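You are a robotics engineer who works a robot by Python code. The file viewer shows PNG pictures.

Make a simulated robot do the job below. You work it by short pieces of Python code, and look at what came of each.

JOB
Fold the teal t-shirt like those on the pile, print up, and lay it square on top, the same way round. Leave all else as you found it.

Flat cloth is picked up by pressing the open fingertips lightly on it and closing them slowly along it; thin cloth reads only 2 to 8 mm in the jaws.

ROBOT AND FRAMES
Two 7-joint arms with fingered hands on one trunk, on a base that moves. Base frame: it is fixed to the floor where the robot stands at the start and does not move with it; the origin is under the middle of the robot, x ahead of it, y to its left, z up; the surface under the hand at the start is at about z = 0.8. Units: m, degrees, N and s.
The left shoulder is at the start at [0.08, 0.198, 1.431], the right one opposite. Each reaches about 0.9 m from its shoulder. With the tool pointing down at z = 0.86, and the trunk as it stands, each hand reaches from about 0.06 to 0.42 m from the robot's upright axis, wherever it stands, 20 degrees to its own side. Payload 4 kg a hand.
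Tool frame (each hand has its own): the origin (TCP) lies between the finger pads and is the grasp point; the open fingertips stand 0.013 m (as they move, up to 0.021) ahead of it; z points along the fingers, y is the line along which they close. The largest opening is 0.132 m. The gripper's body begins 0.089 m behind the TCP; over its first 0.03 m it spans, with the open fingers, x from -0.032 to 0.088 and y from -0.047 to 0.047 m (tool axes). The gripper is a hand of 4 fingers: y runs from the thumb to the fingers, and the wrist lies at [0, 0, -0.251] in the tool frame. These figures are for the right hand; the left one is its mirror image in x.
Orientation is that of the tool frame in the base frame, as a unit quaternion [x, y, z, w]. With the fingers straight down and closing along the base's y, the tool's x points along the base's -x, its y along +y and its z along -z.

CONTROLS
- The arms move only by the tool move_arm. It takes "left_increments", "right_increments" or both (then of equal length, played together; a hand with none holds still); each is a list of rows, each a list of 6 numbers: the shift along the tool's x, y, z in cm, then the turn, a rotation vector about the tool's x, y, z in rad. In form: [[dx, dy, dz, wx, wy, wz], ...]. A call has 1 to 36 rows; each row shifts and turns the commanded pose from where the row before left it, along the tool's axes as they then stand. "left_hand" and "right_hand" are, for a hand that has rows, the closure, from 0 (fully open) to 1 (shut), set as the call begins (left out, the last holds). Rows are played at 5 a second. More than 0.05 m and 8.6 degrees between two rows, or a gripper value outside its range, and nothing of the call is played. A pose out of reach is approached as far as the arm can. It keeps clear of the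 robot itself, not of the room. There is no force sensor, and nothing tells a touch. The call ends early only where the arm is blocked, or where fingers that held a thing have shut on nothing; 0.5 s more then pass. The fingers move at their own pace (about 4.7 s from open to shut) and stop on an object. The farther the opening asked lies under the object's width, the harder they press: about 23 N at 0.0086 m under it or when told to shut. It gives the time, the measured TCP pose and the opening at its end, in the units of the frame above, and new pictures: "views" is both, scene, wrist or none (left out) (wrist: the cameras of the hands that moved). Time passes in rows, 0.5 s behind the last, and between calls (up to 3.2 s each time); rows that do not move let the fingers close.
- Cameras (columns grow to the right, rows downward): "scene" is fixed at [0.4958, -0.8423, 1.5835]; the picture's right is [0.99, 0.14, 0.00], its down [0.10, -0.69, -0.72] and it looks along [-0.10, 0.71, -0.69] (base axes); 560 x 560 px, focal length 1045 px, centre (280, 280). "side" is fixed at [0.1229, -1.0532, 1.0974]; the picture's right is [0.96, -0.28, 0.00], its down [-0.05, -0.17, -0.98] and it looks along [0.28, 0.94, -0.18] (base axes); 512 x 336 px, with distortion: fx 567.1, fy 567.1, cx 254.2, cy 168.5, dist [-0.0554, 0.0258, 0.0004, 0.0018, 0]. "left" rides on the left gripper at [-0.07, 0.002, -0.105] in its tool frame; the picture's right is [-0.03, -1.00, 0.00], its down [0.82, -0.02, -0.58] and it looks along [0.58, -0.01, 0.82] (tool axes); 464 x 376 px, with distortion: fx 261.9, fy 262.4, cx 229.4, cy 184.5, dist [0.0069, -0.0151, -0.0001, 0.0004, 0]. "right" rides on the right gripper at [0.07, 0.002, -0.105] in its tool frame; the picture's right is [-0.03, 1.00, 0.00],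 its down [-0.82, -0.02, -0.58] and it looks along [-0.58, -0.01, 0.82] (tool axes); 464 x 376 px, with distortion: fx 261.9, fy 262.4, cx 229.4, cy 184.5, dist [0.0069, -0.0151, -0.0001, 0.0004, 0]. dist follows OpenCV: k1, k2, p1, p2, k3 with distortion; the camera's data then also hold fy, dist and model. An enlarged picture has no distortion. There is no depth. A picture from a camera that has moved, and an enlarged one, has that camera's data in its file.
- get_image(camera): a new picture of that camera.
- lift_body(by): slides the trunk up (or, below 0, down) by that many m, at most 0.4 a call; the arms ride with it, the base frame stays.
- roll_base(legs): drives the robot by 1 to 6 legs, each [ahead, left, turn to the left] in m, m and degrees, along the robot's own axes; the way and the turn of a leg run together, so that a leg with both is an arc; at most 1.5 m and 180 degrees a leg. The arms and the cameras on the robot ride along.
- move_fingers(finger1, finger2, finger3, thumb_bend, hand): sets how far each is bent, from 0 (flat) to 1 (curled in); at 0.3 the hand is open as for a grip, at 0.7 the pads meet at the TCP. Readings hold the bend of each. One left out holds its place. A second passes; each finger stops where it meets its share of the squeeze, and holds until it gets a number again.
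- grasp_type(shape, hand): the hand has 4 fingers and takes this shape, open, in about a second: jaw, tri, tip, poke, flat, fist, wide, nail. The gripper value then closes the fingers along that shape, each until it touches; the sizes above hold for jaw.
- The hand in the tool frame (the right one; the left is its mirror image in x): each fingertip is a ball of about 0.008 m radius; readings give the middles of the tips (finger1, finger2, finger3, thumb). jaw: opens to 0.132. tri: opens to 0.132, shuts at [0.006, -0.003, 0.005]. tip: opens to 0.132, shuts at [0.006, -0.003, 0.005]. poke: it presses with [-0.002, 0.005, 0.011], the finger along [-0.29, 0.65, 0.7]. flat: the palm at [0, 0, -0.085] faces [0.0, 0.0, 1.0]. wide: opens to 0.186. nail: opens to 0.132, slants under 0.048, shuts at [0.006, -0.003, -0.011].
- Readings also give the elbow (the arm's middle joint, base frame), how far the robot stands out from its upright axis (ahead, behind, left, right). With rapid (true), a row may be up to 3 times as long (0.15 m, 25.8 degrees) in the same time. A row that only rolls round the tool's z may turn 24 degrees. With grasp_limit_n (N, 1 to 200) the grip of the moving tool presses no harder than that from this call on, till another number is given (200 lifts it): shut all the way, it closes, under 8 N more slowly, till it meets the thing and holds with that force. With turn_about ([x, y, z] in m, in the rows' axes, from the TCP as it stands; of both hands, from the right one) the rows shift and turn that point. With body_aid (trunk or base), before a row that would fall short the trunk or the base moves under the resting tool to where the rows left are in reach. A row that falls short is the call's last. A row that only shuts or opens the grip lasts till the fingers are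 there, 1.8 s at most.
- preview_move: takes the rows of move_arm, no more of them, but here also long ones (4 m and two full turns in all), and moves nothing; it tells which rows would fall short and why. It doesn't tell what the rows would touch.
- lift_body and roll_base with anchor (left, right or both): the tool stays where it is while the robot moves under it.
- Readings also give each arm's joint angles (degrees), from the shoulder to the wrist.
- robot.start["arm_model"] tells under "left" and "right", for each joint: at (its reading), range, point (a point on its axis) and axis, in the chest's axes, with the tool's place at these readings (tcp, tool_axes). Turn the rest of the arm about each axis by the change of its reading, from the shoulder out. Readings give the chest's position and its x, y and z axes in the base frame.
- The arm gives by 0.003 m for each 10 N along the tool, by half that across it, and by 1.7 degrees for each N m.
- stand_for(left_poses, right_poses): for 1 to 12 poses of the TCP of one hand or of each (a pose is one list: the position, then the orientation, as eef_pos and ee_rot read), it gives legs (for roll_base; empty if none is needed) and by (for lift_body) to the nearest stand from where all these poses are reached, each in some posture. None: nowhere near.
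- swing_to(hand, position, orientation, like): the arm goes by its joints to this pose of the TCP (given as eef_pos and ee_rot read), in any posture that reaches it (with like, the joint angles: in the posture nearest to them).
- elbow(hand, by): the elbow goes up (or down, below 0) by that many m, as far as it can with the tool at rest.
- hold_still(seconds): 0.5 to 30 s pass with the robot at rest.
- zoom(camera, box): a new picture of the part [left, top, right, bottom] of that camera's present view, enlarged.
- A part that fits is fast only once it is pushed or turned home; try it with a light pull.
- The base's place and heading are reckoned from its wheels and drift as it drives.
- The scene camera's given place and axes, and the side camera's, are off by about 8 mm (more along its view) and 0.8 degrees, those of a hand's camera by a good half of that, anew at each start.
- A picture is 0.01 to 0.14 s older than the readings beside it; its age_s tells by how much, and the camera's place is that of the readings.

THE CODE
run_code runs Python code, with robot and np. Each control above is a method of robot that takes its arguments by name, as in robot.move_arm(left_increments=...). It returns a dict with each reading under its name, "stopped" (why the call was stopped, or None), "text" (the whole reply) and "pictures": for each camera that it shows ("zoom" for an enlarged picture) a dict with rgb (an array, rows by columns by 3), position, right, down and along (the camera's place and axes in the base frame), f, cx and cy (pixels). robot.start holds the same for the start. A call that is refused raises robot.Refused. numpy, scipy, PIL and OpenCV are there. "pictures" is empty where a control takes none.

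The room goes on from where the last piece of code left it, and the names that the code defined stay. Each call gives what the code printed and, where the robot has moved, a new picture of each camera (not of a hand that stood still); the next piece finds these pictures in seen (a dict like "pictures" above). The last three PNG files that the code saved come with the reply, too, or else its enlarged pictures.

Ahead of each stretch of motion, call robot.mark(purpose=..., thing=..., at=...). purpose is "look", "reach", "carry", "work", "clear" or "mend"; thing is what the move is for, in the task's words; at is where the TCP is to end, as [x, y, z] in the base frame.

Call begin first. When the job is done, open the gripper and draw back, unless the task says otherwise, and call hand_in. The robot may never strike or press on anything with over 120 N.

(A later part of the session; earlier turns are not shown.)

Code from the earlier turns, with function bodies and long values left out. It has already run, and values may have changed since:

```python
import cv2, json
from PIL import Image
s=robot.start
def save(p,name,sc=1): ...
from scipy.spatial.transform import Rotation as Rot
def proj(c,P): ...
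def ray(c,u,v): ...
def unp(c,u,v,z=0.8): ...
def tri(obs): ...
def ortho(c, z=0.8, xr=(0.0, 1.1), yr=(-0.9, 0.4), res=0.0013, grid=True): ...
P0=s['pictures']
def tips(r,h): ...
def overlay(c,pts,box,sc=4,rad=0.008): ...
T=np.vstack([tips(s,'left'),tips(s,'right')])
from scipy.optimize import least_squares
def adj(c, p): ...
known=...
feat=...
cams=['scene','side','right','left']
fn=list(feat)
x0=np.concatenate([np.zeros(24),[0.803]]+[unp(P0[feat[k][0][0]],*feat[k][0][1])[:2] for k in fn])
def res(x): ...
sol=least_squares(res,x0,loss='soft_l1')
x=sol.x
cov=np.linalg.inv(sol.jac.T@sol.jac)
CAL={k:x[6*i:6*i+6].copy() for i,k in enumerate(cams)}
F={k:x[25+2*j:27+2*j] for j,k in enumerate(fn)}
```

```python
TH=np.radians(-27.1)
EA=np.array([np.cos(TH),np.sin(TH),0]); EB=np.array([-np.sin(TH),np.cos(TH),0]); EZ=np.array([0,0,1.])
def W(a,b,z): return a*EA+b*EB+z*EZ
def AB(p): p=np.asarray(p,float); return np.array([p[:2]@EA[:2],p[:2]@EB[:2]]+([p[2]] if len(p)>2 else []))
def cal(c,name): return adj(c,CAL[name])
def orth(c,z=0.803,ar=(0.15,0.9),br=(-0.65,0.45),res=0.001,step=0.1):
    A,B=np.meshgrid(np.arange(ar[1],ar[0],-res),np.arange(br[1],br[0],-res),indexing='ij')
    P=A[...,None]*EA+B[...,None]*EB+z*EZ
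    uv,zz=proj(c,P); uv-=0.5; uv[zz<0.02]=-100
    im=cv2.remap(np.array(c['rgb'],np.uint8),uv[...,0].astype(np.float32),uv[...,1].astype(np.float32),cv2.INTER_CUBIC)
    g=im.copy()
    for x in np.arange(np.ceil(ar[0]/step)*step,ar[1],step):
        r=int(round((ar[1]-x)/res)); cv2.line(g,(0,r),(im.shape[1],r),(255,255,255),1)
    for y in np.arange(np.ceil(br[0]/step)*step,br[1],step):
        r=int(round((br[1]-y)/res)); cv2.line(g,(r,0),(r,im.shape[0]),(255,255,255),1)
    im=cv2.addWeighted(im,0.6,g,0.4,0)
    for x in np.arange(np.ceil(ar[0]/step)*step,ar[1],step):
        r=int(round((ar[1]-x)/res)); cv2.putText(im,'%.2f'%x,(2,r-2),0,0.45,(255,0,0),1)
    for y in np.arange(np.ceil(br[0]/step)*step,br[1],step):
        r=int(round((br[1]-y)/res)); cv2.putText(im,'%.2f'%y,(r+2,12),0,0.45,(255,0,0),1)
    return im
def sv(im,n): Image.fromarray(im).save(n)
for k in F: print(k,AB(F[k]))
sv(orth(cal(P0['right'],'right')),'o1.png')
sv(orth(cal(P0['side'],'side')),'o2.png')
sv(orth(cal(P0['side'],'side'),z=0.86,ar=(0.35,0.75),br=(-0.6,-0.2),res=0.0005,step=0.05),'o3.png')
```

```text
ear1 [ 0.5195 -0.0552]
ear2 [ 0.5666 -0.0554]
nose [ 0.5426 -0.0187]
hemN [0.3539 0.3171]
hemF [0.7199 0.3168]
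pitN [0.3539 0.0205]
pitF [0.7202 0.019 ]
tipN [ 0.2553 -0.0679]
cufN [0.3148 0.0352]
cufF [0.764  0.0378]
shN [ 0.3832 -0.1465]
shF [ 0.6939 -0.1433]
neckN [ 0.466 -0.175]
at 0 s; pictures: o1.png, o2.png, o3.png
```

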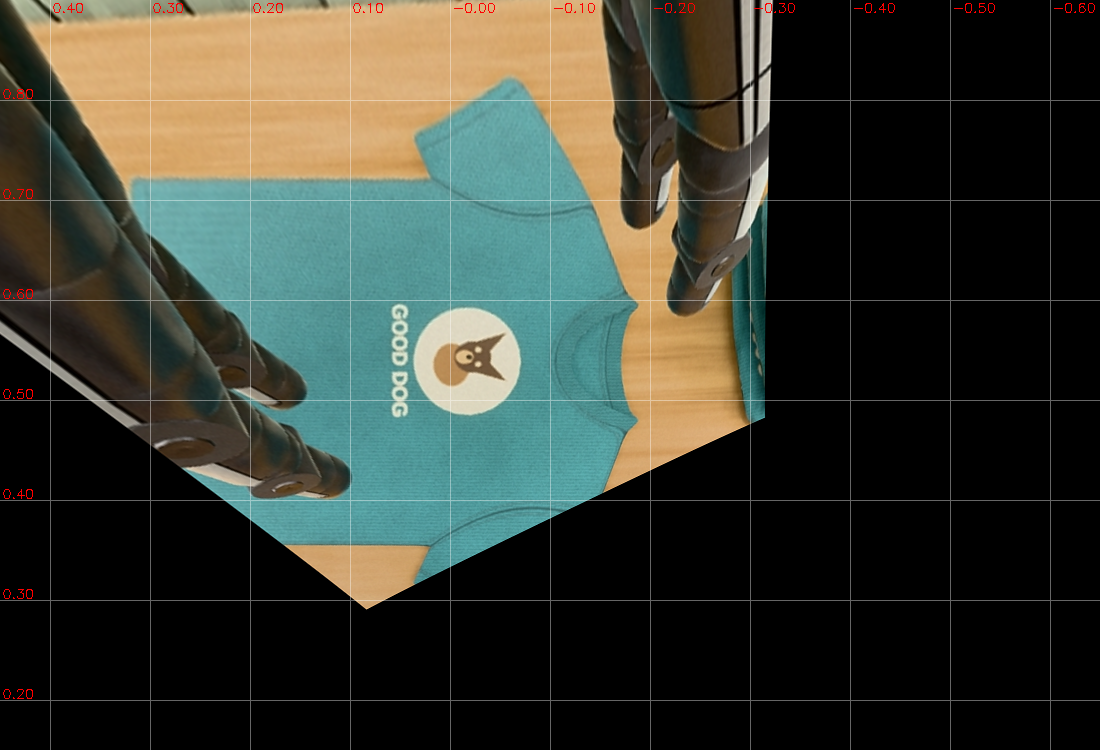

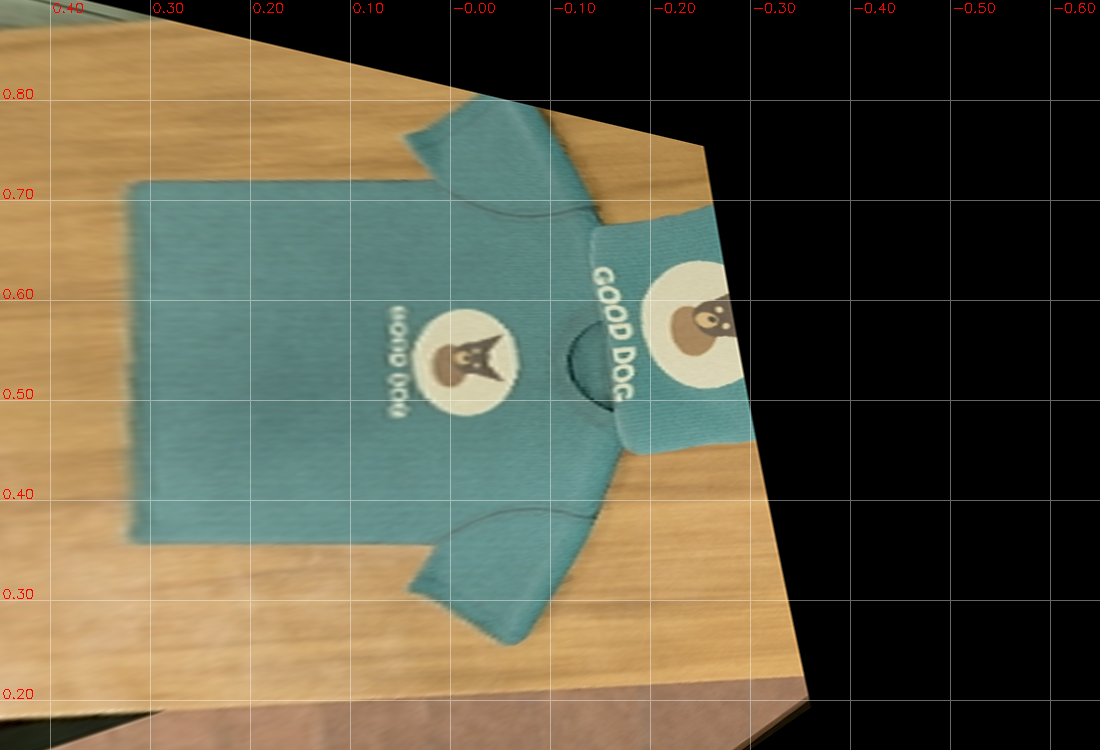

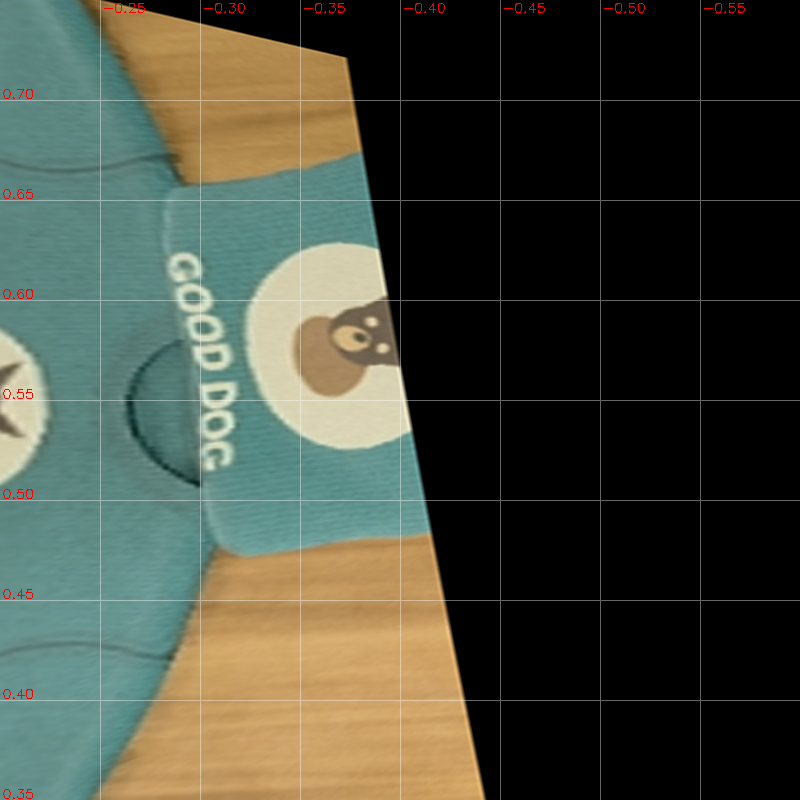

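```python
from scipy.spatial.transform import Slerp
CMD={h:(np.array(s[h+'_eef_pos']),Rot.from_quat(s[h+'_ee_rot'])) for h in('left','right')}
def Rdown(xdir):
    x=np.array(xdir,float); x/=np.linalg.norm(x); z=-EZ; y=np.cross(z,x)
    return Rot.from_matrix(np.array([x,y,z]).T)
def tilt(R,axis,deg): return Rot.from_rotvec(np.radians(deg)*np.asarray(axis))*R
def incs(start,poses):
    p,R=start; rows=[]
    for q,S in poses:
        rows.append([float(v) for v in np.r_[R.inv().apply(q-p)*100,(R.inv()*S).as_rotvec()]]); p,R=q,S
    return rows
RL1=Rdown(-EB); RR1=Rdown(EB)
# tilt about b by negative angle => fingers point to +a
print(AB(tilt(RL1,EB,-45).apply([0,0,1])))
def way(b,R):
    return [(W(0.44,b,0.86),R),(W(0.44,b,0.82),R),(W(0.47,b,1.0),R),(W(0.50,b,1.22),tilt(R,EB,-10)),(W(0.42,b,1.22),tilt(R,EB,-10)),(W(0.52,b,1.1),tilt(R,EB,-15)),(W(0.61,b,1.0),tilt(R,EB,-20)),(W(0.52,b,0.92),tilt(R,EB,-35)),(W(0.42,b,0.83),tilt(R,EB,-45))]
r=robot.preview_move(left_increments=incs(CMD['left'],way(0.287,RL1)),right_increments=incs(CMD['right'],way(-0.122,RR1)))
print(r['text']); print(r.keys())
def pl(P): return [list(map(float,np.r_[p,R.as_quat()])) for p,R in P]
r=robot.stand_for(left_poses=pl(way(0.287,RL1)),right_poses=pl(way(-0.122,RR1)))
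print(r['text'])
```

```text
[ 0.7071  0.     -0.7071]
left hand would fall short: row 5, 8, 9 (row 5: joint 3, 6 at its end (1 is at the shoulder); short by 0.022 m and 0.0 degrees; another posture of the arm reaches the last pose; with body_aid the robot looks for a place from which the rows are in reach)
right hand would fall short: row 4, 5, 6, 9 (row 4: the arm would meet the robot's body; short by 0.154 m and 7.0 degrees; no clear posture reaches the last pose from here; it does with the base 0.1 m ahead and 0.0 to the left; it does with the tool turned by [-7.0, -13.0, 0.0] degrees about the base axes; with body_aid the robot looks for a place from which the rows are in reach)
left fingertips at the last pose, as now bent (base frame): [[0.468, 0.103, 0.775], [0.452, 0.071, 0.775], [0.545, 0.023, 0.879], [0.562, 0.056, 0.879]]
right fingertips at the last pose, as now bent (base frame): [[0.375, -0.309, 0.88], [0.359, -0.341, 0.88], [0.266, -0.293, 0.775], [0.282, -0.261, 0.775]]
dict_keys(['stopped', 'text', 'left hand would fall short', 'right hand would fall short', 'left fingertips at the last pose, as now bent (base frame)', 'right fingertips at the last pose, as now bent (base frame)', 'pictures'])
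legs: None
by: None
at 0 s; pictures: scene, side
```

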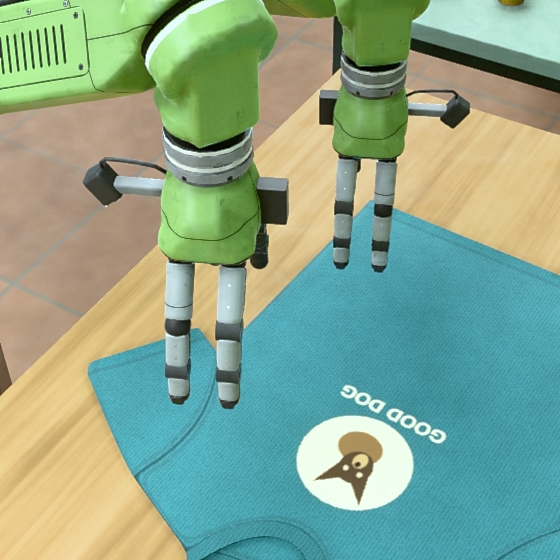

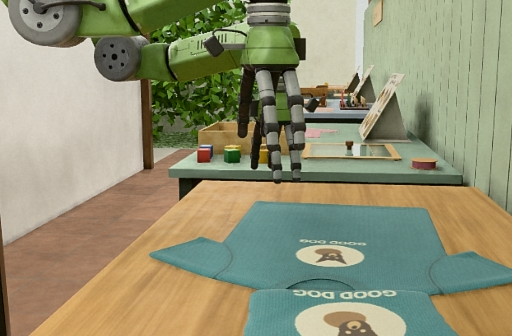

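```python
AM=s['arm_model']
def rodr(a,t):
    K=np.array([[0,-a[2],a[1]],[a[2],0,-a[0]],[-a[1],a[0],0]]); return np.eye(3)+np.sin(t)*K+(1-np.cos(t))*K@K
ARM={}
for h in AM:
    m=AM[h]; ax=np.array(m['axis']); ax/=np.linalg.norm(ax,axis=1)[:,None]
    ARM[h]=dict(at=np.radians(m['at']),rng=np.radians(m['range']),pt=np.array(m['point']),ax=ax,tcp=np.array(m['tcp']),R=np.array(m['tool_axes']).T)
def fk(h,q):
    m=ARM[h]; R=np.eye(3); t=np.zeros(3); pts=[];axs=[]
    for i in range(7):
        pts.append(R@m['pt'][i]+t); axs.append(R@m['ax'][i])
        Ri=rodr(m['ax'][i],q[i]-m['at'][i]); t=t+R@(m['pt'][i]-Ri@m['pt'][i]); R=R@Ri
    return R@m['tcp']+t,R@m['R'],np.array(pts),np.array(axs)
def chest(st):
    x,y,hd,z=st; return np.array([x,y,z]),Rot.from_euler('z',hd,degrees=True).as_matrix()
def ik(h,p,R,q0,st,n=60,centre=0.05):
    c,C=chest(st); p=C.T@(p-c); Rm=C.T@R.as_matrix(); m=ARM[h]; q=np.array(q0,float)
    lo,hi=m['rng'].T; mid=(lo+hi)/2; half=(hi-lo)/2
    for it in range(n):
        pp,RR,pts,axs=fk(h,q)
        e=np.r_[p-pp,0.3*Rot.from_matrix(Rm@RR.T).as_rotvec()]
        J=np.vstack([np.cross(axs,pp-pts).T,0.3*axs.T])
        u=(q-mid)/half; w=1/(1+50*np.maximum(0,np.abs(u)-0.8)**2/0.04*0.2)
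        Jw=J*w; Pi=(w[:,None]*Jw.T)@np.linalg.inv(Jw@Jw.T+1e-4*np.eye(6))
        dq=Pi@e
        if it<n-10: dq+=(np.eye(7)-Pi@J)@(-centre*u**5/half*3)
        k=np.abs(dq).max(); dq*=min(1,0.25/max(k,1e-9))
        q=np.clip(q+dq,lo,hi)
    pp,RR,pts,axs=fk(h,q)
    err=np.linalg.norm(p-pp)+0.3*Rot.from_matrix(Rm@RR.T).magnitude()
    return q,err,np.degrees(np.minimum(q-lo,hi-q)).min(),(C@pts.T).T+c
ST=(0.0022,-0.001,0,1.4304)
for h in ARM:
    p=ARM[h]['pt']; print(h,[round(np.linalg.norm(p[i+1]-p[i]),3) for i in range(6)],[round(np.degrees(np.arccos(ARM[h]['ax'][i]@ARM[h]['ax'][i+1])),1) for i in (3,4,5)])
def follow(h,poses,st,q=None,verbose=True,start=None):
    q=ARM[h]['at'] if q is None else q; out=[]
    prev=start
    for p,R in poses:
        if prev is not None:
            n=int(max(np.linalg.norm(p-prev[0])/0.06,(prev[1].inv()*R).magnitude()/0.35))
            sl=Slerp([0,1],Rot.concatenate([prev[1],R]))
            for t in np.arange(1,n+1)/(n+1): q=ik(h,prev[0]+(p-prev[0])*t,sl(t),q,st,n=15)[0]
        q,e,mg,pts=ik(h,p,R,q,st,n=30); prev=(p,R); out.append((q,e,mg,pts))
        if verbose: print(h,AB(p).round(2),'err %.3f margin %.0f'%(e,mg),np.degrees(q).round(),'elb',AB(pts[3]).round(2))
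    return out
follow('left',way(0.287,RL1),ST,start=CMD['left']);follow('right',way(-0.122,RR1),ST,start=CMD['right']);
```

```text
left [np.float64(0.1), np.float64(0.168), np.float64(0.172), np.float64(0.104), np.float64(0.207), np.float64(0.07)] [np.float64(90.0), np.float64(60.0), np.float64(60.0)]
right [np.float64(0.1), np.float64(0.168), np.float64(0.172), np.float64(0.104), np.float64(0.207), np.float64(0.07)] [np.float64(90.0), np.float64(60.0), np.float64(60.0)]
left [0.44 0.29 0.86] err 0.000 margin 21 [-18.  22.  -0.  71. 143. 114. -47.] elb [0.14 0.24 1.13]
left [0.44 0.29 0.82] err 0.000 margin 16 [-18.  25.  -4.  64. 148. 102. -41.] elb [0.14 0.24 1.13]
left [0.47 0.29 1.  ] err 0.000 margin 25 [-18.  14.  37.  57. 127. 139. -62.] elb [0.17 0.24 1.19]
left [0.5  0.29 1.22] err 0.000 margin 9 [-18.  16.  86.  19. 124. 145. -66.] elb [0.18 0.24 1.34]
left [0.42 0.29 1.22] err 0.050 margin 0 [-16.  -9.  95.  39. 106. 164. -86.] elb [0.12 0.24 1.29]
left [0.52 0.29 1.1 ] err 0.000 margin 30 [-18.  10.  53.  56. 134. 133. -57.] elb [0.18 0.24 1.22]
left [0.61 0.29 1.  ] err 0.000 margin 13 [-19.  42.  -5.  67. 151. 102. -39.] elb [0.22 0.25 1.19]
left [0.52 0.29 0.92] err 0.003 margin 0 [-16.  16. -11.  96. 164.  78. -34.] elb [0.07 0.23 1.1 ]
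left [0.42 0.29 0.83] err 0.089 margin 0 [-16.  -4. -12.  99. 164.  45. -24.] elb [-0.04  0.21  1.09]
right [ 0.44 -0.12  0.86] err 0.000 margin 29 [  24.  -37.   50.   78.   36. -111.   40.] elb [ 0.13 -0.14  1.14]
right [ 0.44 -0.12  0.82] err 0.000 margin 34 [  24.  -32.   42.   76.   33. -104.   36.] elb [ 0.14 -0.14  1.13]
right [ 0.47 -0.12  1.  ] err 0.000 margin 18 [  24.  -43.   77.   74.   53. -139.   56.] elb [ 0.17 -0.14  1.19]
right [ 0.5  -0.12  1.22] err 0.197 margin 0 [  23.  -55.   95.   79.   80. -164.   85.] elb [ 0.16 -0.14  1.23]
right [ 0.42 -0.12  1.22] err 0.105 margin 0 [  22.  -66.   95.  102.   80. -164.   86.] elb [ 0.12 -0.14  1.23]
right [ 0.52 -0.12  1.1 ] err 0.000 margin 12 [  24.  -43.   83.   84.   53. -140.   57.] elb [ 0.18 -0.14  1.2 ]
right [ 0.61 -0.12  1.  ] err 0.000 margin 43 [  24.  -19.   52.   79.   36. -113.   40.] elb [ 0.23 -0.14  1.15]
right [ 0.52 -0.12  0.92] err 0.000 margin 28 [ 22. -38.  29. 105.  17. -73.  25.] elb [ 0.07 -0.15  1.13]
right [ 0.42 -0.12  0.83] err 0.000 margin 24 [ 15. -42.   3. 107. -12. -30.  34.] elb [-0.02 -0.18  1.15]
at 0 s; pictures: none, as the robot has not moved
```

```python
import time
def stand(a,b,hd,dz=0):
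    p=W(a,b,0); return (p[0],p[1],hd,1.4304+dz)
def way1(b,R,a0=0.45,tf=25,tt=35):
    return [(W(0.437,b,0.86),R),(W(0.437,b,0.82),R),(W(a0,b,1.0),tilt(R,EB,-12)),(W(a0,b,1.19),tilt(R,EB,-tt)),(W(a0+0.11,b,1.09),tilt(R,EB,-27)),(W(a0+0.22,b,1.0),tilt(R,EB,-22)),(W(a0+0.12,b,0.91),tilt(R,EB,-tf)),(W(a0+0.03,b,0.825),tilt(R,EB,-tf))]
t=time.time()
for st in [ST,stand(0,0,0,-0.08),stand(0,0.05,-27),stand(0,0.05,-27,-0.08)]:
    print('--',st)
    follow('left',way1(0.287,RL1,tf=18),st,start=CMD['left']);follow('right',way1(-0.122,RR1,tf=18),st,start=CMD['right'])
print(time.time()-t)
```

```text
-- (0.0022, -0.001, 0, 1.4304)
left [0.44 0.29 0.86] err 0.000 margin 22 [-18.  21.   0.  72. 142. 114. -47.] elb [0.13 0.24 1.13]
left [0.44 0.29 0.82] err 0.000 margin 16 [-18.  24.  -3.  65. 148. 103. -41.] elb [0.14 0.24 1.13]
left [0.45 0.29 1.  ] err 0.000 margin 29 [-17.   9.  19.  90. 132. 135. -60.] elb [0.12 0.24 1.13]
left [0.45 0.29 1.19] err 0.000 margin 27 [-14. -11.  58.  95. 136. 137. -60.] elb [0.09 0.24 1.18]
left [0.56 0.29 1.09] err 0.000 margin 21 [-18.  22.  19.  84. 143. 121. -49.] elb [0.18 0.24 1.17]
left [0.67 0.29 1.  ] err 0.000 margin 5 [-20.  59. -10.  44. 159.  83. -32.] elb [0.27 0.25 1.26]
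left [0.57 0.29 0.91] err 0.000 margin 8 [-19.  36.  -8.  66. 156.  91. -36.] elb [0.19 0.24 1.16]
left [0.48 0.29 0.82] err 0.000 margin 4 [-17.  20.  -9.  76. 160.  82. -34.] elb [0.1  0.23 1.11]
right [ 0.44 -0.12  0.86] err 0.000 margin 29 [  24.  -37.   49.   79.   36. -111.   40.] elb [ 0.13 -0.14  1.14]
right [ 0.44 -0.12  0.82] err 0.000 margin 34 [  23.  -32.   42.   76.   33. -104.   36.] elb [ 0.14 -0.14  1.13]
right [ 0.45 -0.12  1.  ] err 0.000 margin 21 [  23.  -45.   54.  105.   45. -129.   50.] elb [ 0.11 -0.14  1.15]
right [ 0.45 -0.12  1.19] err 0.000 margin 14 [  20.  -52.   63.  132.   50. -141.   59.] elb [ 0.1  -0.15  1.17]
right [ 0.56 -0.12  1.09] err 0.000 margin 36 [  24.  -29.   56.  102.   44. -128.   48.] elb [ 0.19 -0.14  1.15]
right [ 0.67 -0.12  1.  ] err 0.000 margin 53 [  25.   -4.   42.   75.   34. -110.   38.] elb [ 0.28 -0.13  1.15]
right [ 0.57 -0.12  0.91] err 0.000 margin 46 [  24.  -20.   37.   84.   30. -101.   34.] elb [ 0.19 -0.14  1.12]
right [ 0.48 -0.12  0.82] err 0.000 margin 36 [ 23. -30.  25.  92.  22. -82.  28.] elb [ 0.1  -0.14  1.11]
-- (np.float64(0.0), np.float64(0.0), 0, 1.3503999999999998)
left [0.44 0.29 0.86] err 0.000 margin 28 [-18.  19.   8.  80. 129. 136. -60.] elb [0.14 0.24 1.06]
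left [0.44 0.29 0.82] err 0.000 margin 28 [-18.  19.   5.  76. 136. 124. -53.] elb [0.13 0.24 1.05]
left [0.45 0.29 1.  ] err 0.000 margin 26 [-17.  -7.  65.  61. 130. 138. -62.] elb [0.12 0.24 1.13]
left [0.45 0.29 1.19] err 0.000 margin 10 [-14. -14.  85.  74. 132. 143. -64.] elb [0.11 0.24 1.17]
left [0.56 0.29 1.09] err 0.000 margin 25 [-18.  16.  49.  64. 139. 128. -53.] elb [0.19 0.25 1.15]
left [0.67 0.29 1.  ] err 0.000 margin 12 [-20.  59.  -7.  53. 152. 100. -38.] elb [0.27 0.25 1.19]
left [0.57 0.29 0.91] err 0.000 margin 17 [-19.  35.  -3.  75. 147. 109. -43.] elb [0.19 0.24 1.09]
left [0.48 0.29 0.82] err 0.000 margin 13 [-17.  18.  -5.  89. 151. 102. -41.] elb [0.1  0.23 1.03]
right [ 0.44 -0.12  0.86] err 0.000 margin 22 [  24.  -44.   62.   83.   46. -128.   49.] elb [ 0.13 -0.14  1.08]
right [ 0.44 -0.12  0.82] err 0.000 margin 27 [  24.  -39.   53.   84.   42. -121.   45.] elb [ 0.13 -0.14  1.07]
right [ 0.45 -0.12  1.  ] err 0.000 margin 13 [  23.  -53.   76.  100.   56. -144.   61.] elb [ 0.12 -0.14  1.11]
right [ 0.45 -0.12  1.19] err 0.000 margin 2 [  20.  -62.   93.  120.   64. -158.   72.] elb [ 0.13 -0.14  1.15]
right [ 0.56 -0.12  1.09] err 0.000 margin 14 [  24.  -36.   81.   90.   52. -139.   56.] elb [ 0.21 -0.14  1.12]
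right [ 0.67 -0.12  1.  ] err 0.000 margin 35 [  25.   -7.   60.   67.   41. -121.   44.] elb [ 0.29 -0.13  1.11]
right [ 0.57 -0.12  0.91] err 0.000 margin 38 [  24.  -27.   57.   82.   37. -114.   40.] elb [ 0.2  -0.14  1.07]
right [ 0.48 -0.12  0.82] err 0.000 margin 28 [ 23. -38.  40.  98.  28. -97.  34.] elb [ 0.1  -0.14  1.05]
-- (np.float64(0.02277724536167578), np.float64(0.04451064023055633), -27, 1.4304)
left [0.44 0.29 0.86] err 0.000 margin 27 [  6.   2.   3.  95. 137. 123. -49.] elb [0.13 0.25 1.1 ]
left [0.44 0.29 0.82] err 0.000 margin 21 [  6.   3.   1.  88. 143. 112. -43.] elb [0.13 0.25 1.1 ]
left [0.45 0.29 1.  ] err 0.000 margin 26 [  7. -17.  37. 100. 129. 138. -59.] elb [0.12 0.25 1.12]
left [0.45 0.29 1.19] err 0.000 margin 24 [  9. -38.  71. 110. 133. 138. -58.] elb [0.09 0.25 1.18]
left [0.56 0.29 1.09] err 0.000 margin 26 [  6.  -9.  47.  90. 138. 126. -49.] elb [0.18 0.26 1.15]
left [0.67 0.29 1.  ] err 0.000 margin 17 [  4.  30.   2.  79. 147. 107. -38.] elb [0.28 0.26 1.16]
left [0.57 0.29 0.91] err 0.000 margin 15 [  5.  15.  -3.  92. 149. 104. -38.] elb [0.19 0.26 1.11]
left [0.48 0.29 0.82] err 0.000 margin 8 [  7.   1.  -7.  98. 156.  88. -33.] elb [0.1  0.25 1.09]
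right [ 0.44 -0.12  0.86] err 0.000 margin 41 [  -4.  -22.   54.   58.   35. -108.   39.] elb [ 0.13 -0.14  1.15]
right [ 0.44 -0.12  0.82] err 0.000 margin 47 [  -4.  -18.   48.   54.   31. -100.   35.] elb [ 0.14 -0.14  1.14]
right [ 0.45 -0.12  1.  ] err 0.000 margin 28 [  -4.  -35.   67.   79.   42. -123.   47.] elb [ 0.1  -0.14  1.17]
right [ 0.45 -0.12  1.19] err 0.000 margin 23 [  -6.  -41.   72.  109.   47. -136.   55.] elb [ 0.09 -0.15  1.18]
right [ 0.56 -0.12  1.09] err 0.000 margin 37 [  -4.  -15.   58.   82.   40. -121.   44.] elb [ 0.17 -0.14  1.17]
right [ 0.67 -0.12  1.  ] err 0.000 margin 51 [ -3.  14.  38.  53.  29. -99.  33.] elb [ 0.27 -0.14  1.19]
right [ 0.57 -0.12  0.91] err 0.000 margin 55 [ -3.  -6.  40.  63.  28. -95.  32.] elb [ 0.19 -0.14  1.14]
right [ 0.48 -0.12  0.82] err 0.000 margin 47 [ -4. -19.  34.  72.  22. -81.  28.] elb [ 0.1  -0.14  1.12]
-- (np.float64(0.02277724536167578), np.float64(0.04451064023055633), -27, 1.3503999999999998)
left [0.44 0.29 0.86] err 0.000 margin 27 [  6. -16.  43.  81. 128. 137. -58.] elb [0.14 0.25 1.05]
left [0.44 0.29 0.82] err 0.000 margin 30 [  6. -13.  33.  82. 134. 128. -52.] elb [0.13 0.25 1.04]
left [0.45 0.29 1.  ] err 0.000 margin 14 [  7. -37.  81.  77. 127. 140. -60.] elb [0.12 0.25 1.12]
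left [0.45 0.29 1.19] err 0.000 margin 3 [  9. -39.  92.  97. 119. 156. -72.] elb [0.13 0.26 1.15]
left [0.56 0.29 1.09] err 0.000 margin 24 [  6. -13.  71.  76. 132. 136. -56.] elb [0.2  0.26 1.13]
left [0.67 0.29 1.  ] err 0.000 margin 23 [  4.  21.  32.  66. 141. 119. -44.] elb [0.29 0.26 1.12]
left [0.57 0.29 0.91] err 0.000 margin 23 [  5.   5.  23.  87. 141. 120. -46.] elb [0.2  0.26 1.05]
left [0.48 0.29 0.82] err 0.000 margin 16 [  7.  -2.  -0. 108. 148. 107. -41.] elb [0.1  0.25 1.01]
right [ 0.44 -0.12  0.86] err 0.000 margin 26 [  -4.  -29.   69.   60.   43. -123.   47.] elb [ 0.13 -0.14  1.1 ]
right [ 0.44 -0.12  0.82] err 0.000 margin 33 [  -4.  -26.   62.   59.   39. -116.   42.] elb [ 0.13 -0.14  1.08]
right [ 0.45 -0.12  1.  ] err 0.000 margin 14 [  -4.  -38.   81.   77.   53. -139.   58.] elb [ 0.12 -0.14  1.12]
right [ 0.45 -0.12  1.19] err 0.000 margin 3 [  -6.  -40.   92.   98.   63. -156.   70.] elb [ 0.13 -0.14  1.15]
right [ 0.56 -0.12  1.09] err 0.000 margin 23 [  -4.  -14.   72.   75.   49. -135.   53.] elb [ 0.2  -0.14  1.13]
right [ 0.67 -0.12  1.  ] err 0.000 margin 46 [  -3.   13.   49.   52.   36. -112.   39.] elb [ 0.28 -0.14  1.14]
right [ 0.57 -0.12  0.91] err 0.000 margin 41 [  -3.  -10.   54.   64.   34. -109.   39.] elb [ 0.19 -0.14  1.09]
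right [ 0.48 -0.12  0.82] err 0.000 margin 39 [ -4. -27.  48.  77.  28. -96.  33.] elb [ 0.1  -0.15  1.06]
1.1358139514923096
at 0 s; pictures: none, as the robot has not moved
```

```python
R2=Rdown(-EA)
print(AB(tilt(R2,EA,-30).apply([0,0,1])))
PA=np.radians(8)
def way2(side,ac=0.53,tl=30,far=True):
    sg=1 if far else -1
    Rp=tilt(R2,EZ,8)
    ea=np.array([np.cos(PA),np.sin(PA)]); eb=np.array([-np.sin(PA),np.cos(PA)]); c=np.array([0.567,-0.283])
    def pp(d,z): q=c+ea*sg*0.072-eb*d; return W(q[0],q[1],z)
    ax=W(ea[0],ea[1],0)
    return [(W(ac+sg*0.072,0.065,0.87),R2),(W(ac+sg*0.072,0.065,0.82),R2),(W(ac+sg*0.072,0.03,1.10),tilt(R2,EA,-10)),(pp(0.0,1.12),tilt(Rp,ax,-tl)),(pp(0.27,1.10),tilt(Rp,ax,-tl)),(pp(0.14,0.98),tilt(Rp,ax,-tl)),(pp(0.01,0.88),tilt(Rp,ax,-tl))]
qL=np.radians([-18,24,-3,65,148,103,-100]); qR=np.radians([23,-32,42,76,33,-104,-40])
out=[]
for b0 in (0.05,-0.05,-0.15,-0.25):
  for hd in (-27,-45,-60,-75):
    for dz in (0,-0.08):
        st=stand(0.0,b0,hd,dz)
        L=follow('left',way2('left'),st,q=qL,verbose=False); Rr=follow('right',way2('right',far=False),st,q=qR,verbose=False)
        print(b0,hd,dz,'L',[int(o[2]) if o[1]<0.003 else -int(o[1]*1000) for o in L],'R',[int(o[2]) if o[1]<0.003 else -int(o[1]*1000) for o in Rr])
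```

```text
[-0.    -0.5   -0.866]
0.05 -27 0 L [12, -18, 25, -115, -317, -262, -244] R [48, 44, 4, 13, 39, 43, 48]
0.05 -27 -0.08 L [24, 16, 14, -90, -303, -234, -204] R [38, 46, -109, 4, 38, 33, 36]
0.05 -45 0 L [20, 13, 22, -33, -250, -204, -196] R [36, 33, 13, 22, 31, 41, 40]
0.05 -45 -0.08 L [31, 24, 8, 1, -229, -167, -145] R [40, 38, 4, 9, 30, 41, 42]
0.05 -60 0 L [24, 17, 9, 3, -192, -162, -163] R [27, -9, -348, -459, 0, -109, -51]
0.05 -60 -0.08 L [25, 28, 0, 11, -168, -122, -101] R [32, 32, 7, 22, 27, 42, 44]
0.05 -75 0 L [26, 19, 6, 9, -138, -118, -132] R [-20, -47, 23, 34, -49, -14, -22]
0.05 -75 -0.08 L [24, 29, -85, 17, -113, -60, -70] R [25, -5, -143, -241, -34, 28, 30]
-0.05 -27 0 L [16, 8, 25, -57, -247, -213, -216] R [37, 34, 11, 7, 35, 37, 43]
-0.05 -27 -0.08 L [27, 20, 11, -11, -229, -182, -171] R [40, 38, 2, -28, 27, 28, 33]
-0.05 -45 0 L [22, 15, 12, 2, -183, -162, -168] R [26, -13, -299, -471, -500, -704, -284]
-0.05 -45 -0.08 L [28, 26, 3, 11, -158, -119, -108] R [31, 31, 6, 6, 31, 34, 35]
-0.05 -60 0 L [25, 18, 6, 9, -131, -113, -137] R [-26, -53, 21, 26, 30, 36, 31]
-0.05 -60 -0.08 L [25, 28, -51, 16, -105, -54, -73] R [23, -13, -111, -325, -189, -388, -211]
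-0.05 -75 0 L [26, 19, 3, 15, -74, -73, -117] R [-66, -88, 4, -188, -3, 3, -22]
-0.05 -75 -0.08 L [24, 28, -135, 15, -33, -11, -50] R [-29, -49, 17, 19, 23, 35, 30]
-0.15 -27 0 L [17, 9, 22, -5, -189, -177, -194] R [23, -26, 12, 5, 27, 33, 35]
-0.15 -27 -0.08 L [28, 21, 9, 7, -164, -136, -129] R [29, 29, 5, -77, 14, 22, 32]
-0.15 -45 0 L [22, 15, 9, 8, -127, -118, -148] R [-52, -74, -12, -454, -499, -695, -124]
-0.15 -45 -0.08 L [25, 26, 1, 14, -98, -59, -81] R [-12, -38, -31, -334, -370, -561, -379]
-0.15 -60 0 L [24, 17, 5, 14, -64, -75, -121] R [-84, -109, -23, -304, -269, -182, 7]
-0.15 -60 -0.08 L [21, 25, -61, 14, -18, -11, -51] R [-57, -77, -19, 9, 28, 31, 29]
-0.15 -75 0 L [22, 18, 1, 13, -8, -47, -102] R [-117, -139, -61, 27, 31, 27, -44]
-0.15 -75 -0.08 L [20, 22, -149, 12, 6, 2, -29] R [-83, -102, -53, 13, 28, 34, 15]
-0.25 -27 0 L [15, 6, 13, 4, -142, -139, -168] R [-68, -94, 13, -457, -521, -693, -193]
-0.25 -27 -0.08 L [26, 19, 7, 13, -114, -87, -104] R [-39, -59, 16, -24, 7, 16, 27]
-0.25 -45 0 L [20, 13, 9, 13, -66, -84, -127] R [-116, -143, -63, 10, 31, 29, 24]
-0.25 -45 -0.08 L [20, 22, 3, 13, -19, -19, -56] R [-88, -107, -61, 2, 19, 27, 26]
-0.25 -60 0 L [20, 15, 4, 12, -6, -49, -101] R [-153, -181, -107, -101, -284, -95, -39]
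-0.25 -60 -0.08 L [18, 20, -45, 12, 6, 2, -26] R [-125, -147, -102, -67, 3, 22, 22]
-0.25 -75 0 L [15, 15, 0, 12, 4, -25, -77] R [-171, -199, -127, 24, 33, 13, -73]
-0.25 -75 -0.08 L [15, 17, -69, 3, 15, 7, 0] R [-151, -172, -128, 14, 29, 29, -35]
at 0 s; pictures: none, as the robot has not moved
```

```python
from scipy.interpolate import CubicSpline, PchipInterpolator
LOG=[]
def ease(n):
    t=np.arange(1,n+1)/n
    return 0.35*t+0.65*(3*t*t-2*t**3)
def path(h,wps,n,es=True,ts=None):
    P=[CMD[h]]+list(wps)
    if ts is None:
        d=[max(np.linalg.norm(P[i+1][0]-P[i][0]),0.15*(P[i][1].inv()*P[i+1][1]).magnitude(),1e-4) for i in range(len(P)-1)]
        ts=np.r_[0,np.cumsum(d)]/np.sum(d)
    ts=np.array(ts,float); ts[-1]=1
    f=PchipInterpolator(ts,np.array([p for p,_ in P])); sl=Slerp(ts,Rot.concatenate([R for _,R in P]))
    tt=np.clip(ease(n) if es else np.arange(1,n+1)/n,0,1)
    return [(f(t),sl(t)) for t in tt]
def show(r):
    global LAST; LAST=r
    print('stopped:',r['stopped'],'clock',r['clock'],'chest',r['chest position'])
    for h in('left','right'):
        p=np.array(r[h+'_eef_pos']); e=(CMD[h][1].inv()*Rot.from_quat(r[h+'_ee_rot'])).magnitude()
        print(h,'ab',AB(p),'d_cmd',(AB(p)-AB(CMD[h][0]))*1000,'rot %.1f'%np.degrees(e),'open',r[h+'_opening'],'bend',r[h+'_bend'],'q',r[h+'_joint angles'])
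def go(L=None,R=None,lh=None,rh=None,views='none',prev=False,**kw):
    a={}
    if L: a['left_increments']=incs(CMD['left'],L)
    if R: a['right_increments']=incs(CMD['right'],R)
    if prev:
        r=robot.preview_move(**a); print(r['text']); return r
    if lh is not None: a['left_hand']=lh
    if rh is not None: a['right_hand']=rh
    r=robot.move_arm(views=views,**a,**kw)
    if L: CMD['left']=L[-1]
    if R: CMD['right']=R[-1]
    LOG.append(r); show(r); return r
AG=0.437; BL=0.287; BR=-0.122
L=path('left',[(W(AG,BL,0.86),RL1)],20); R=path('right',[(W(AG,BR,0.93),RR1)],20)
go(L,R,prev=True)
robot.mark(purpose='reach',thing='teal t-shirt (fold line at hem and shoulder)',at=[float(v) for v in W(AG,BL,0.82)])
r=go(L,R,lh=0.58,rh=0.58,views='both')
print(r['text'])
```

```text
every row is in reach
left fingertips at the last pose, as now bent (base frame): [[0.461, 0.107, 0.856], [0.445, 0.075, 0.856], [0.577, 0.008, 0.856], [0.593, 0.04, 0.856]]
right fingertips at the last pose, as now bent (base frame): [[0.406, -0.325, 0.926], [0.39, -0.357, 0.926], [0.258, -0.289, 0.926], [0.275, -0.257, 0.926]]
stopped: stopped in row 3 (right hand): the arm was blocked (arm near the robot's body); the commanded pose is now the measured one clock 1.0 chest [0.0022, -0.0011, 1.4304]
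left ab [0.4161 0.1975 0.8986] d_cmd [-20.9051 -89.463   38.6   ] rot 61.5 open 0.0898 bend [0.46, 0.46, 0.46, 0.4] q [-29.1, 20.6, -8.7, 91.3, 133.1, 129.8, -106.4]
right ab [ 0.4512 -0.0878  0.9989] d_cmd [14.2281 34.2172 68.9   ] rot 114.2 open 0.0891 bend [0.46, 0.46, 0.46, 0.41] q [17.0, -42.4, 69.7, 84.0, 57.9, -145.1, -46.2]
clock: 1.0
left_eef_pos: [0.4604, -0.0137, 0.8986]
left_ee_rot: [-0.012, 1.0, 0.002, -0.001]
left_opening: 0.0898
left_shape: jaw
left_bend: [0.46, 0.46, 0.46, 0.4]
left_fingertips: [[-0.0179, 0.0464, 0.0046], [0.018, 0.047, 0.0055], [0.018, -0.0471, 0.0048], [-0.018, -0.0542, 0.0062]]
left_joint angles: [-29.1, 20.6, -8.7, 91.3, 133.1, 129.8, -106.4]
left_elbow: [0.192, 0.135, 1.116]
right_eef_pos: [0.3617, -0.2837, 0.9989]
right_ee_rot: [0.025, 1.0, 0.001, -0.002]
right_opening: 0.0891
right_shape: jaw
right_bend: [0.46, 0.46, 0.46, 0.41]
right_fingertips: [[0.0173, 0.0472, 0.0047], [-0.0184, 0.0474, 0.0048], [-0.0178, -0.0463, 0.0049], [0.0179, -0.0542, 0.0052]]
right_joint angles: [17.0, -42.4, 69.7, 84.0, 57.9, -145.1, -46.2]
right_elbow: [0.076, -0.196, 1.174]
left joints allow a turn about the tool's z of: [60.0, -270.0]
right joints allow a turn about the tool's z of: [0.0, -140.0]
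trunk travel left (down, up): [-0.84, 0.0]
robot x, y, heading: [0.0003, -0.001, -0.2]
stands out: [0.56, 0.28, 0.29, 0.36]
chest position: [0.0022, -0.0011, 1.4304]
chest axes: [[1.0, 0.0, -0.0015], [0.0, 1.0, 0.0007], [0.0015, -0.0007, 1.0]]
stopped in row 3 (right hand): the arm was blocked (arm near the robot's body); the commanded pose is now the measured one
at 1 s; pictures: scene, right, left, side
```

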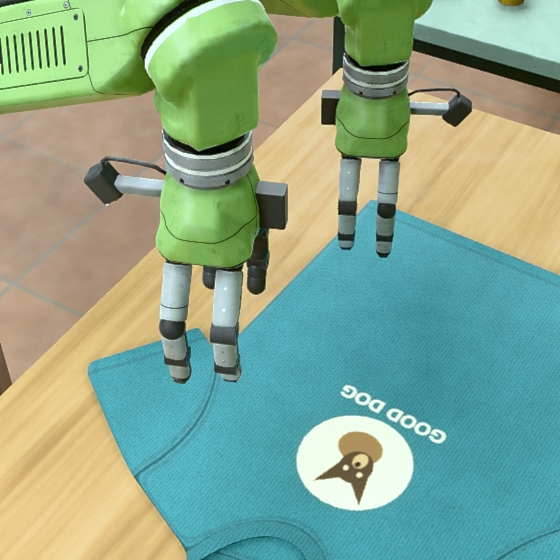

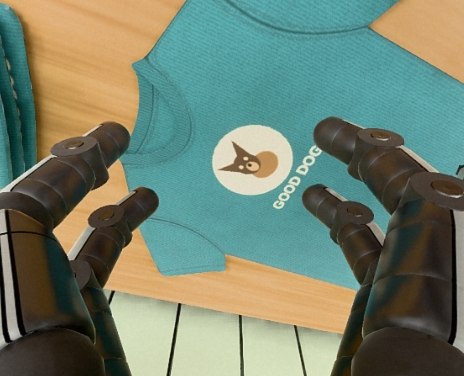

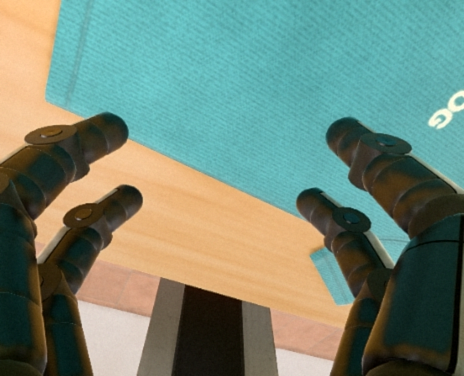

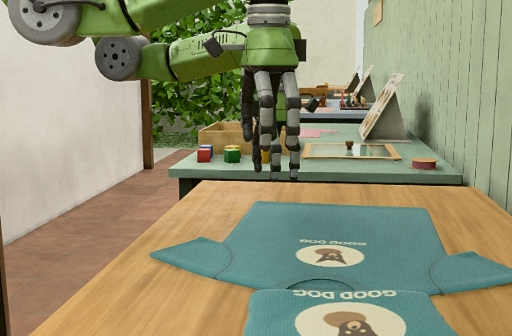

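```python
def sync(r):
    for h in('left','right'): CMD[h]=(np.array(r[h+'_eef_pos']),Rot.from_quat(r[h+'_ee_rot']))
sync(r)
n=22
L=path('left',[(W(AG,BL,0.85),RL1)],n)
p0,R0=CMD['right']; p1=W(AG,BR,0.89); sl=Slerp([0,1],Rot.concatenate([R0,RR1]))
def sm(t): t=np.clip(t,0,1); return 3*t*t-2*t**3
R=[]
for t in np.arange(1,n+1)/n:
    k=1-(1-t)**2.5
    u=np.clip((t-0.2)/0.8,0,1); u=0.5*u+0.5*sm(u)
    R.append((p0+(p1-p0)*k,sl(u)))
print(np.degrees(np.abs(np.array(incs(CMD['right'],R))[:,3:]).max()))
go(L,R,prev=True)
robot.mark(purpose='reach',thing='teal t-shirt (fold line at hem and shoulder)',at=[float(v) for v in W(AG,BR,0.82)])
r=go(L,R,lh=0.58,rh=0.58,views='both')
if r['stopped']: sync(r)
print(r['text'])
```

```text
8.102427021436316
every row is in reach
left fingertips at the last pose, as now bent (base frame): [[0.495, 0.089, 0.844], [0.479, 0.057, 0.844], [0.543, 0.025, 0.844], [0.562, 0.055, 0.844]]
right fingertips at the last pose, as now bent (base frame): [[0.374, -0.308, 0.886], [0.358, -0.34, 0.886], [0.292, -0.306, 0.885], [0.306, -0.273, 0.885]]
stopped: stopped in row 19 (right hand): the arm was blocked (arm near the robot's body); the commanded pose is now the measured one clock 5.8 chest [0.002, -0.0008, 1.4276]
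left ab [0.4339 0.2733 0.8578] d_cmd [ -3.0521 -13.714    7.8   ] rot 9.2 open 0.0553 bend [0.54, 0.54, 0.54, 0.53] q [-19.2, 25.1, -10.7, 80.0, 141.7, 115.9, -55.6]
right ab [ 0.4377 -0.121   0.8926] d_cmd [0.674  0.9954 2.6   ] rot 25.3 open 0.0554 bend [0.54, 0.54, 0.54, 0.53] q [23.4, -43.3, 60.0, 78.0, 38.9, -116.2, 17.1]
clock: 5.8
left_eef_pos: [0.5108, 0.0456, 0.8578]
left_ee_rot: [-0.452, 0.892, -0.002, -0.002]
left_opening: 0.0553
left_shape: jaw
left_bend: [0.54, 0.54, 0.54, 0.53]
left_fingertips: [[-0.0185, 0.0348, 0.0049], [0.0187, 0.0343, 0.0052], [0.0184, -0.035, 0.005], [-0.0179, -0.0349, 0.0052]]
left_joint angles: [-19.2, 25.1, -10.7, 80.0, 141.7, 115.9, -55.6]
left_elbow: [0.22, 0.149, 1.122]
right_eef_pos: [0.3345, -0.3071, 0.8926]
right_ee_rot: [0.718, 0.696, 0.001, 0.0]
right_opening: 0.0554
right_shape: jaw
right_bend: [0.54, 0.54, 0.54, 0.53]
right_fingertips: [[0.0181, 0.0349, 0.0047], [-0.0179, 0.0353, 0.0052], [-0.0179, -0.0351, 0.0046], [0.0177, -0.0359, 0.0054]]
right_joint angles: [23.4, -43.3, 60.0, 78.0, 38.9, -116.2, 17.1]
right_elbow: [0.051, -0.185, 1.155]
left joints allow a turn about the tool's z of: [110.0, -220.0]
right joints allow a turn about the tool's z of: [0.0, -190.0]
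trunk travel left (down, up): [-0.837, 0.003]
robot x, y, heading: [0.0003, -0.001, -0.2]
stands out: [0.58, 0.28, 0.28, 0.36]
chest position: [0.002, -0.0008, 1.4276]
chest axes: [[1.0, 0.0, -0.0014], [0.0, 1.0, 0.0005], [0.0014, -0.0005, 1.0]]
stopped in row 19 (right hand): the arm was blocked (arm near the robot's body); the commanded pose is now the measured one
at 6 s; pictures: scene, right, left, side
```

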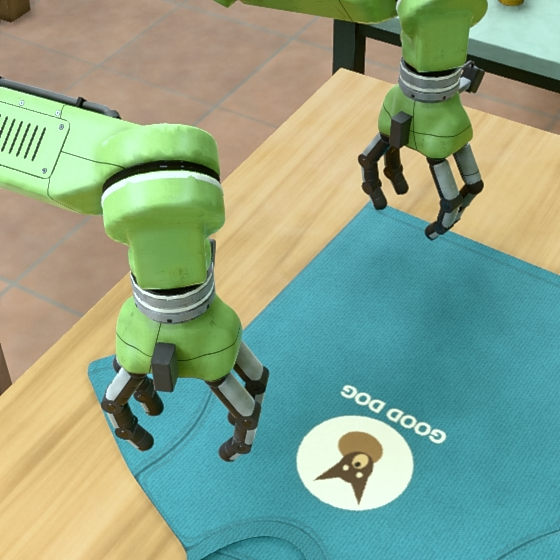

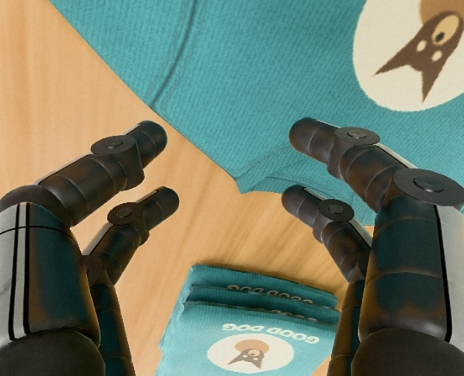

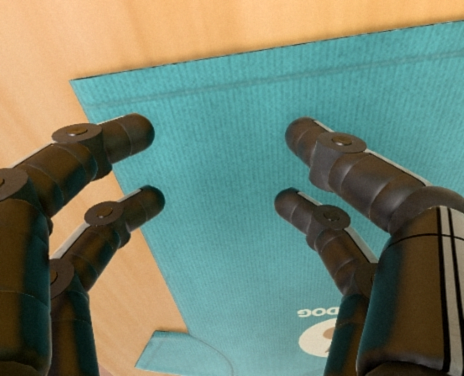

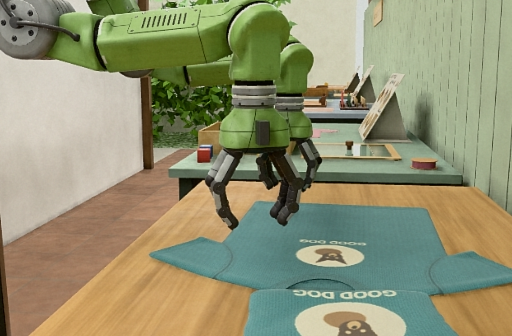

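```python
P1=r['pictures']
save(P1['right'],'b_right.png',2.5)
sv(orth(cal(P1['right'],'right'),z=0.851,ar=(0.35,0.8),br=(-0.65,-0.2),res=0.0006,step=0.05),'o3.png')
z=robot.zoom(camera='right',box=[140,245,360,376]); save(z['pictures']['zoom'],'z.png',2)
ZP=z['pictures']['zoom']
```

```text
at 6 s; pictures: b_right.png, o3.png, z.png
```

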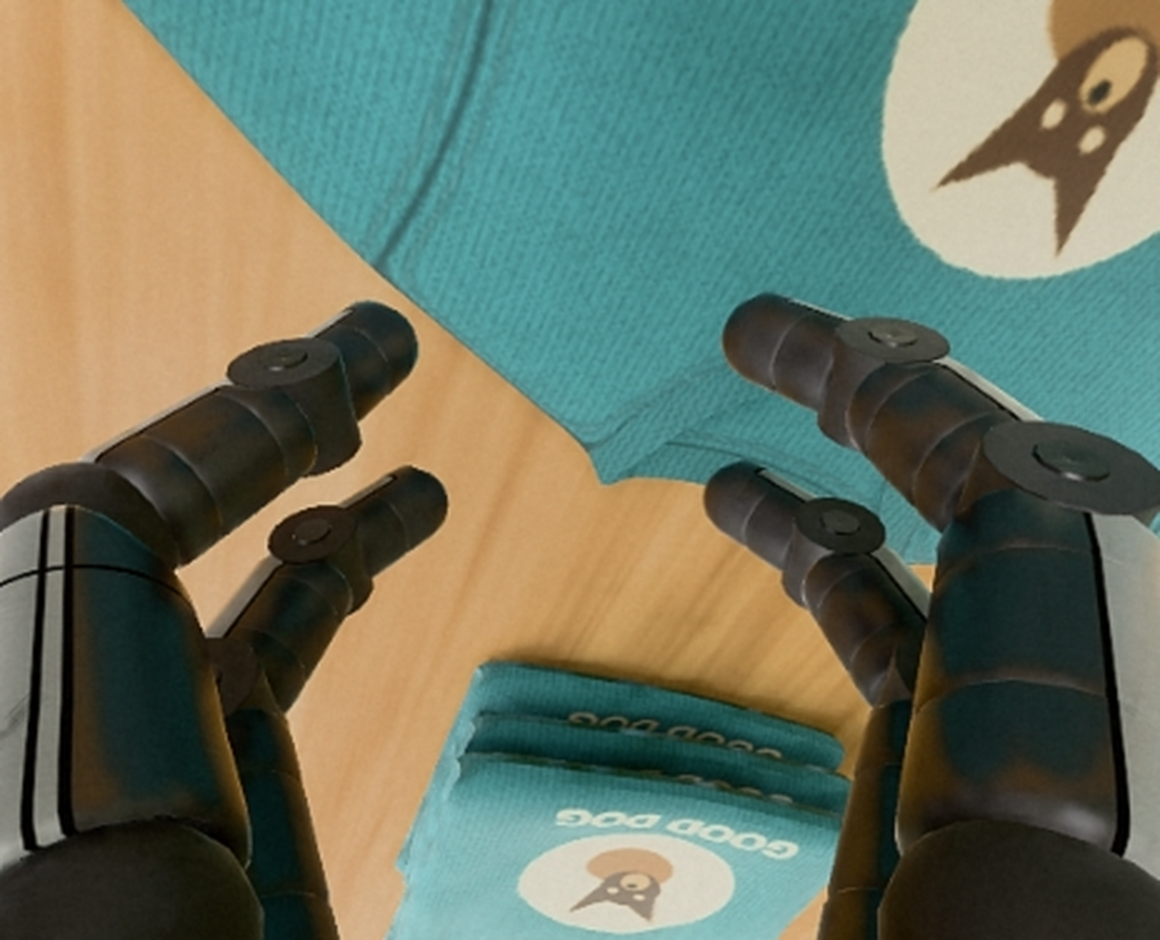

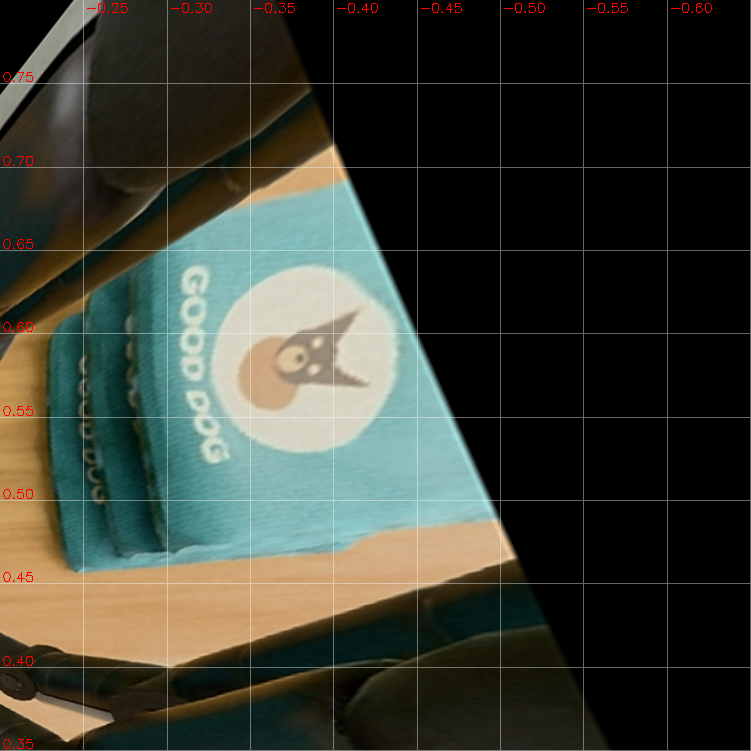

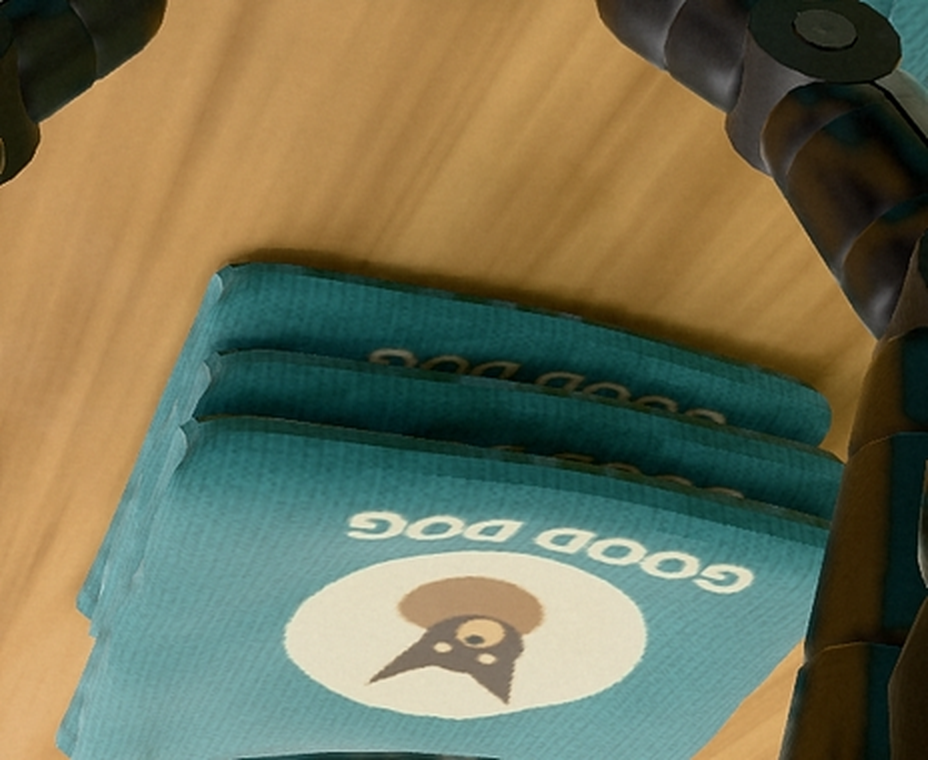

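```python
robot.mark(purpose='reach',thing='teal t-shirt (fold line at hem and shoulder)',at=[float(v) for v in W(AG,BR,0.82)])
r=robot.roll_base(legs=[[0.014,0.058,-26.9]],anchor='both')
print(r['text']); show(r)
```

```text
clock: 10.3
left_eef_pos: [0.5101, 0.0412, 0.8575]
left_ee_rot: [-0.448, 0.894, -0.003, -0.003]
left_opening: 0.0553
left_shape: jaw
left_bend: [0.54, 0.54, 0.54, 0.53]
left_fingertips: [[-0.0185, 0.0348, 0.0049], [0.0187, 0.0343, 0.0052], [0.0184, -0.035, 0.005], [-0.0179, -0.0349, 0.0052]]
left_joint angles: [2.8, 5.0, -6.5, 101.7, 137.0, 124.4, -55.6]
left_elbow: [0.231, 0.172, 1.092]
right_eef_pos: [0.3318, -0.3105, 0.8925]
right_ee_rot: [0.721, 0.693, 0.002, 0.001]
right_opening: 0.0554
right_shape: jaw
right_bend: [0.54, 0.54, 0.54, 0.53]
right_fingertips: [[0.0181, 0.0349, 0.0047], [-0.0179, 0.0353, 0.0052], [-0.0179, -0.0351, 0.0046], [0.0177, -0.0359, 0.0054]]
right_joint angles: [-2.4, -25.5, 57.9, 62.6, 39.0, -116.4, 16.2]
right_elbow: [0.051, -0.18, 1.154]
trunk travel left (down, up): [-0.837, 0.003]
robot x, y, heading: [0.0294, 0.0541, -27.4]
stands out: [0.51, 0.28, 0.31, 0.28]
chest position: [0.0288, 0.051, 1.4276]
chest axes: [[0.8881, -0.4596, -0.0016], [0.4596, 0.8881, 0.0002], [0.0014, -0.001, 1.0]]
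stopped: None clock 10.3 chest [0.0288, 0.051, 1.4276]
left ab [0.4353 0.2691 0.8575] d_cmd [ 1.3812 -4.2358 -0.3   ] rot 0.5 open 0.0553 bend [0.54, 0.54, 0.54, 0.53] q [2.8, 5.0, -6.5, 101.7, 137.0, 124.4, -55.6]
right ab [ 0.4368 -0.1253  0.8925] d_cmd [-0.8547 -4.2567 -0.1   ] rot 0.5 open 0.0554 bend [0.54, 0.54, 0.54, 0.53] q [-2.4, -25.5, 57.9, 62.6, 39.0, -116.4, 16.2]
at 10 s; pictures: scene, right, left, side
```

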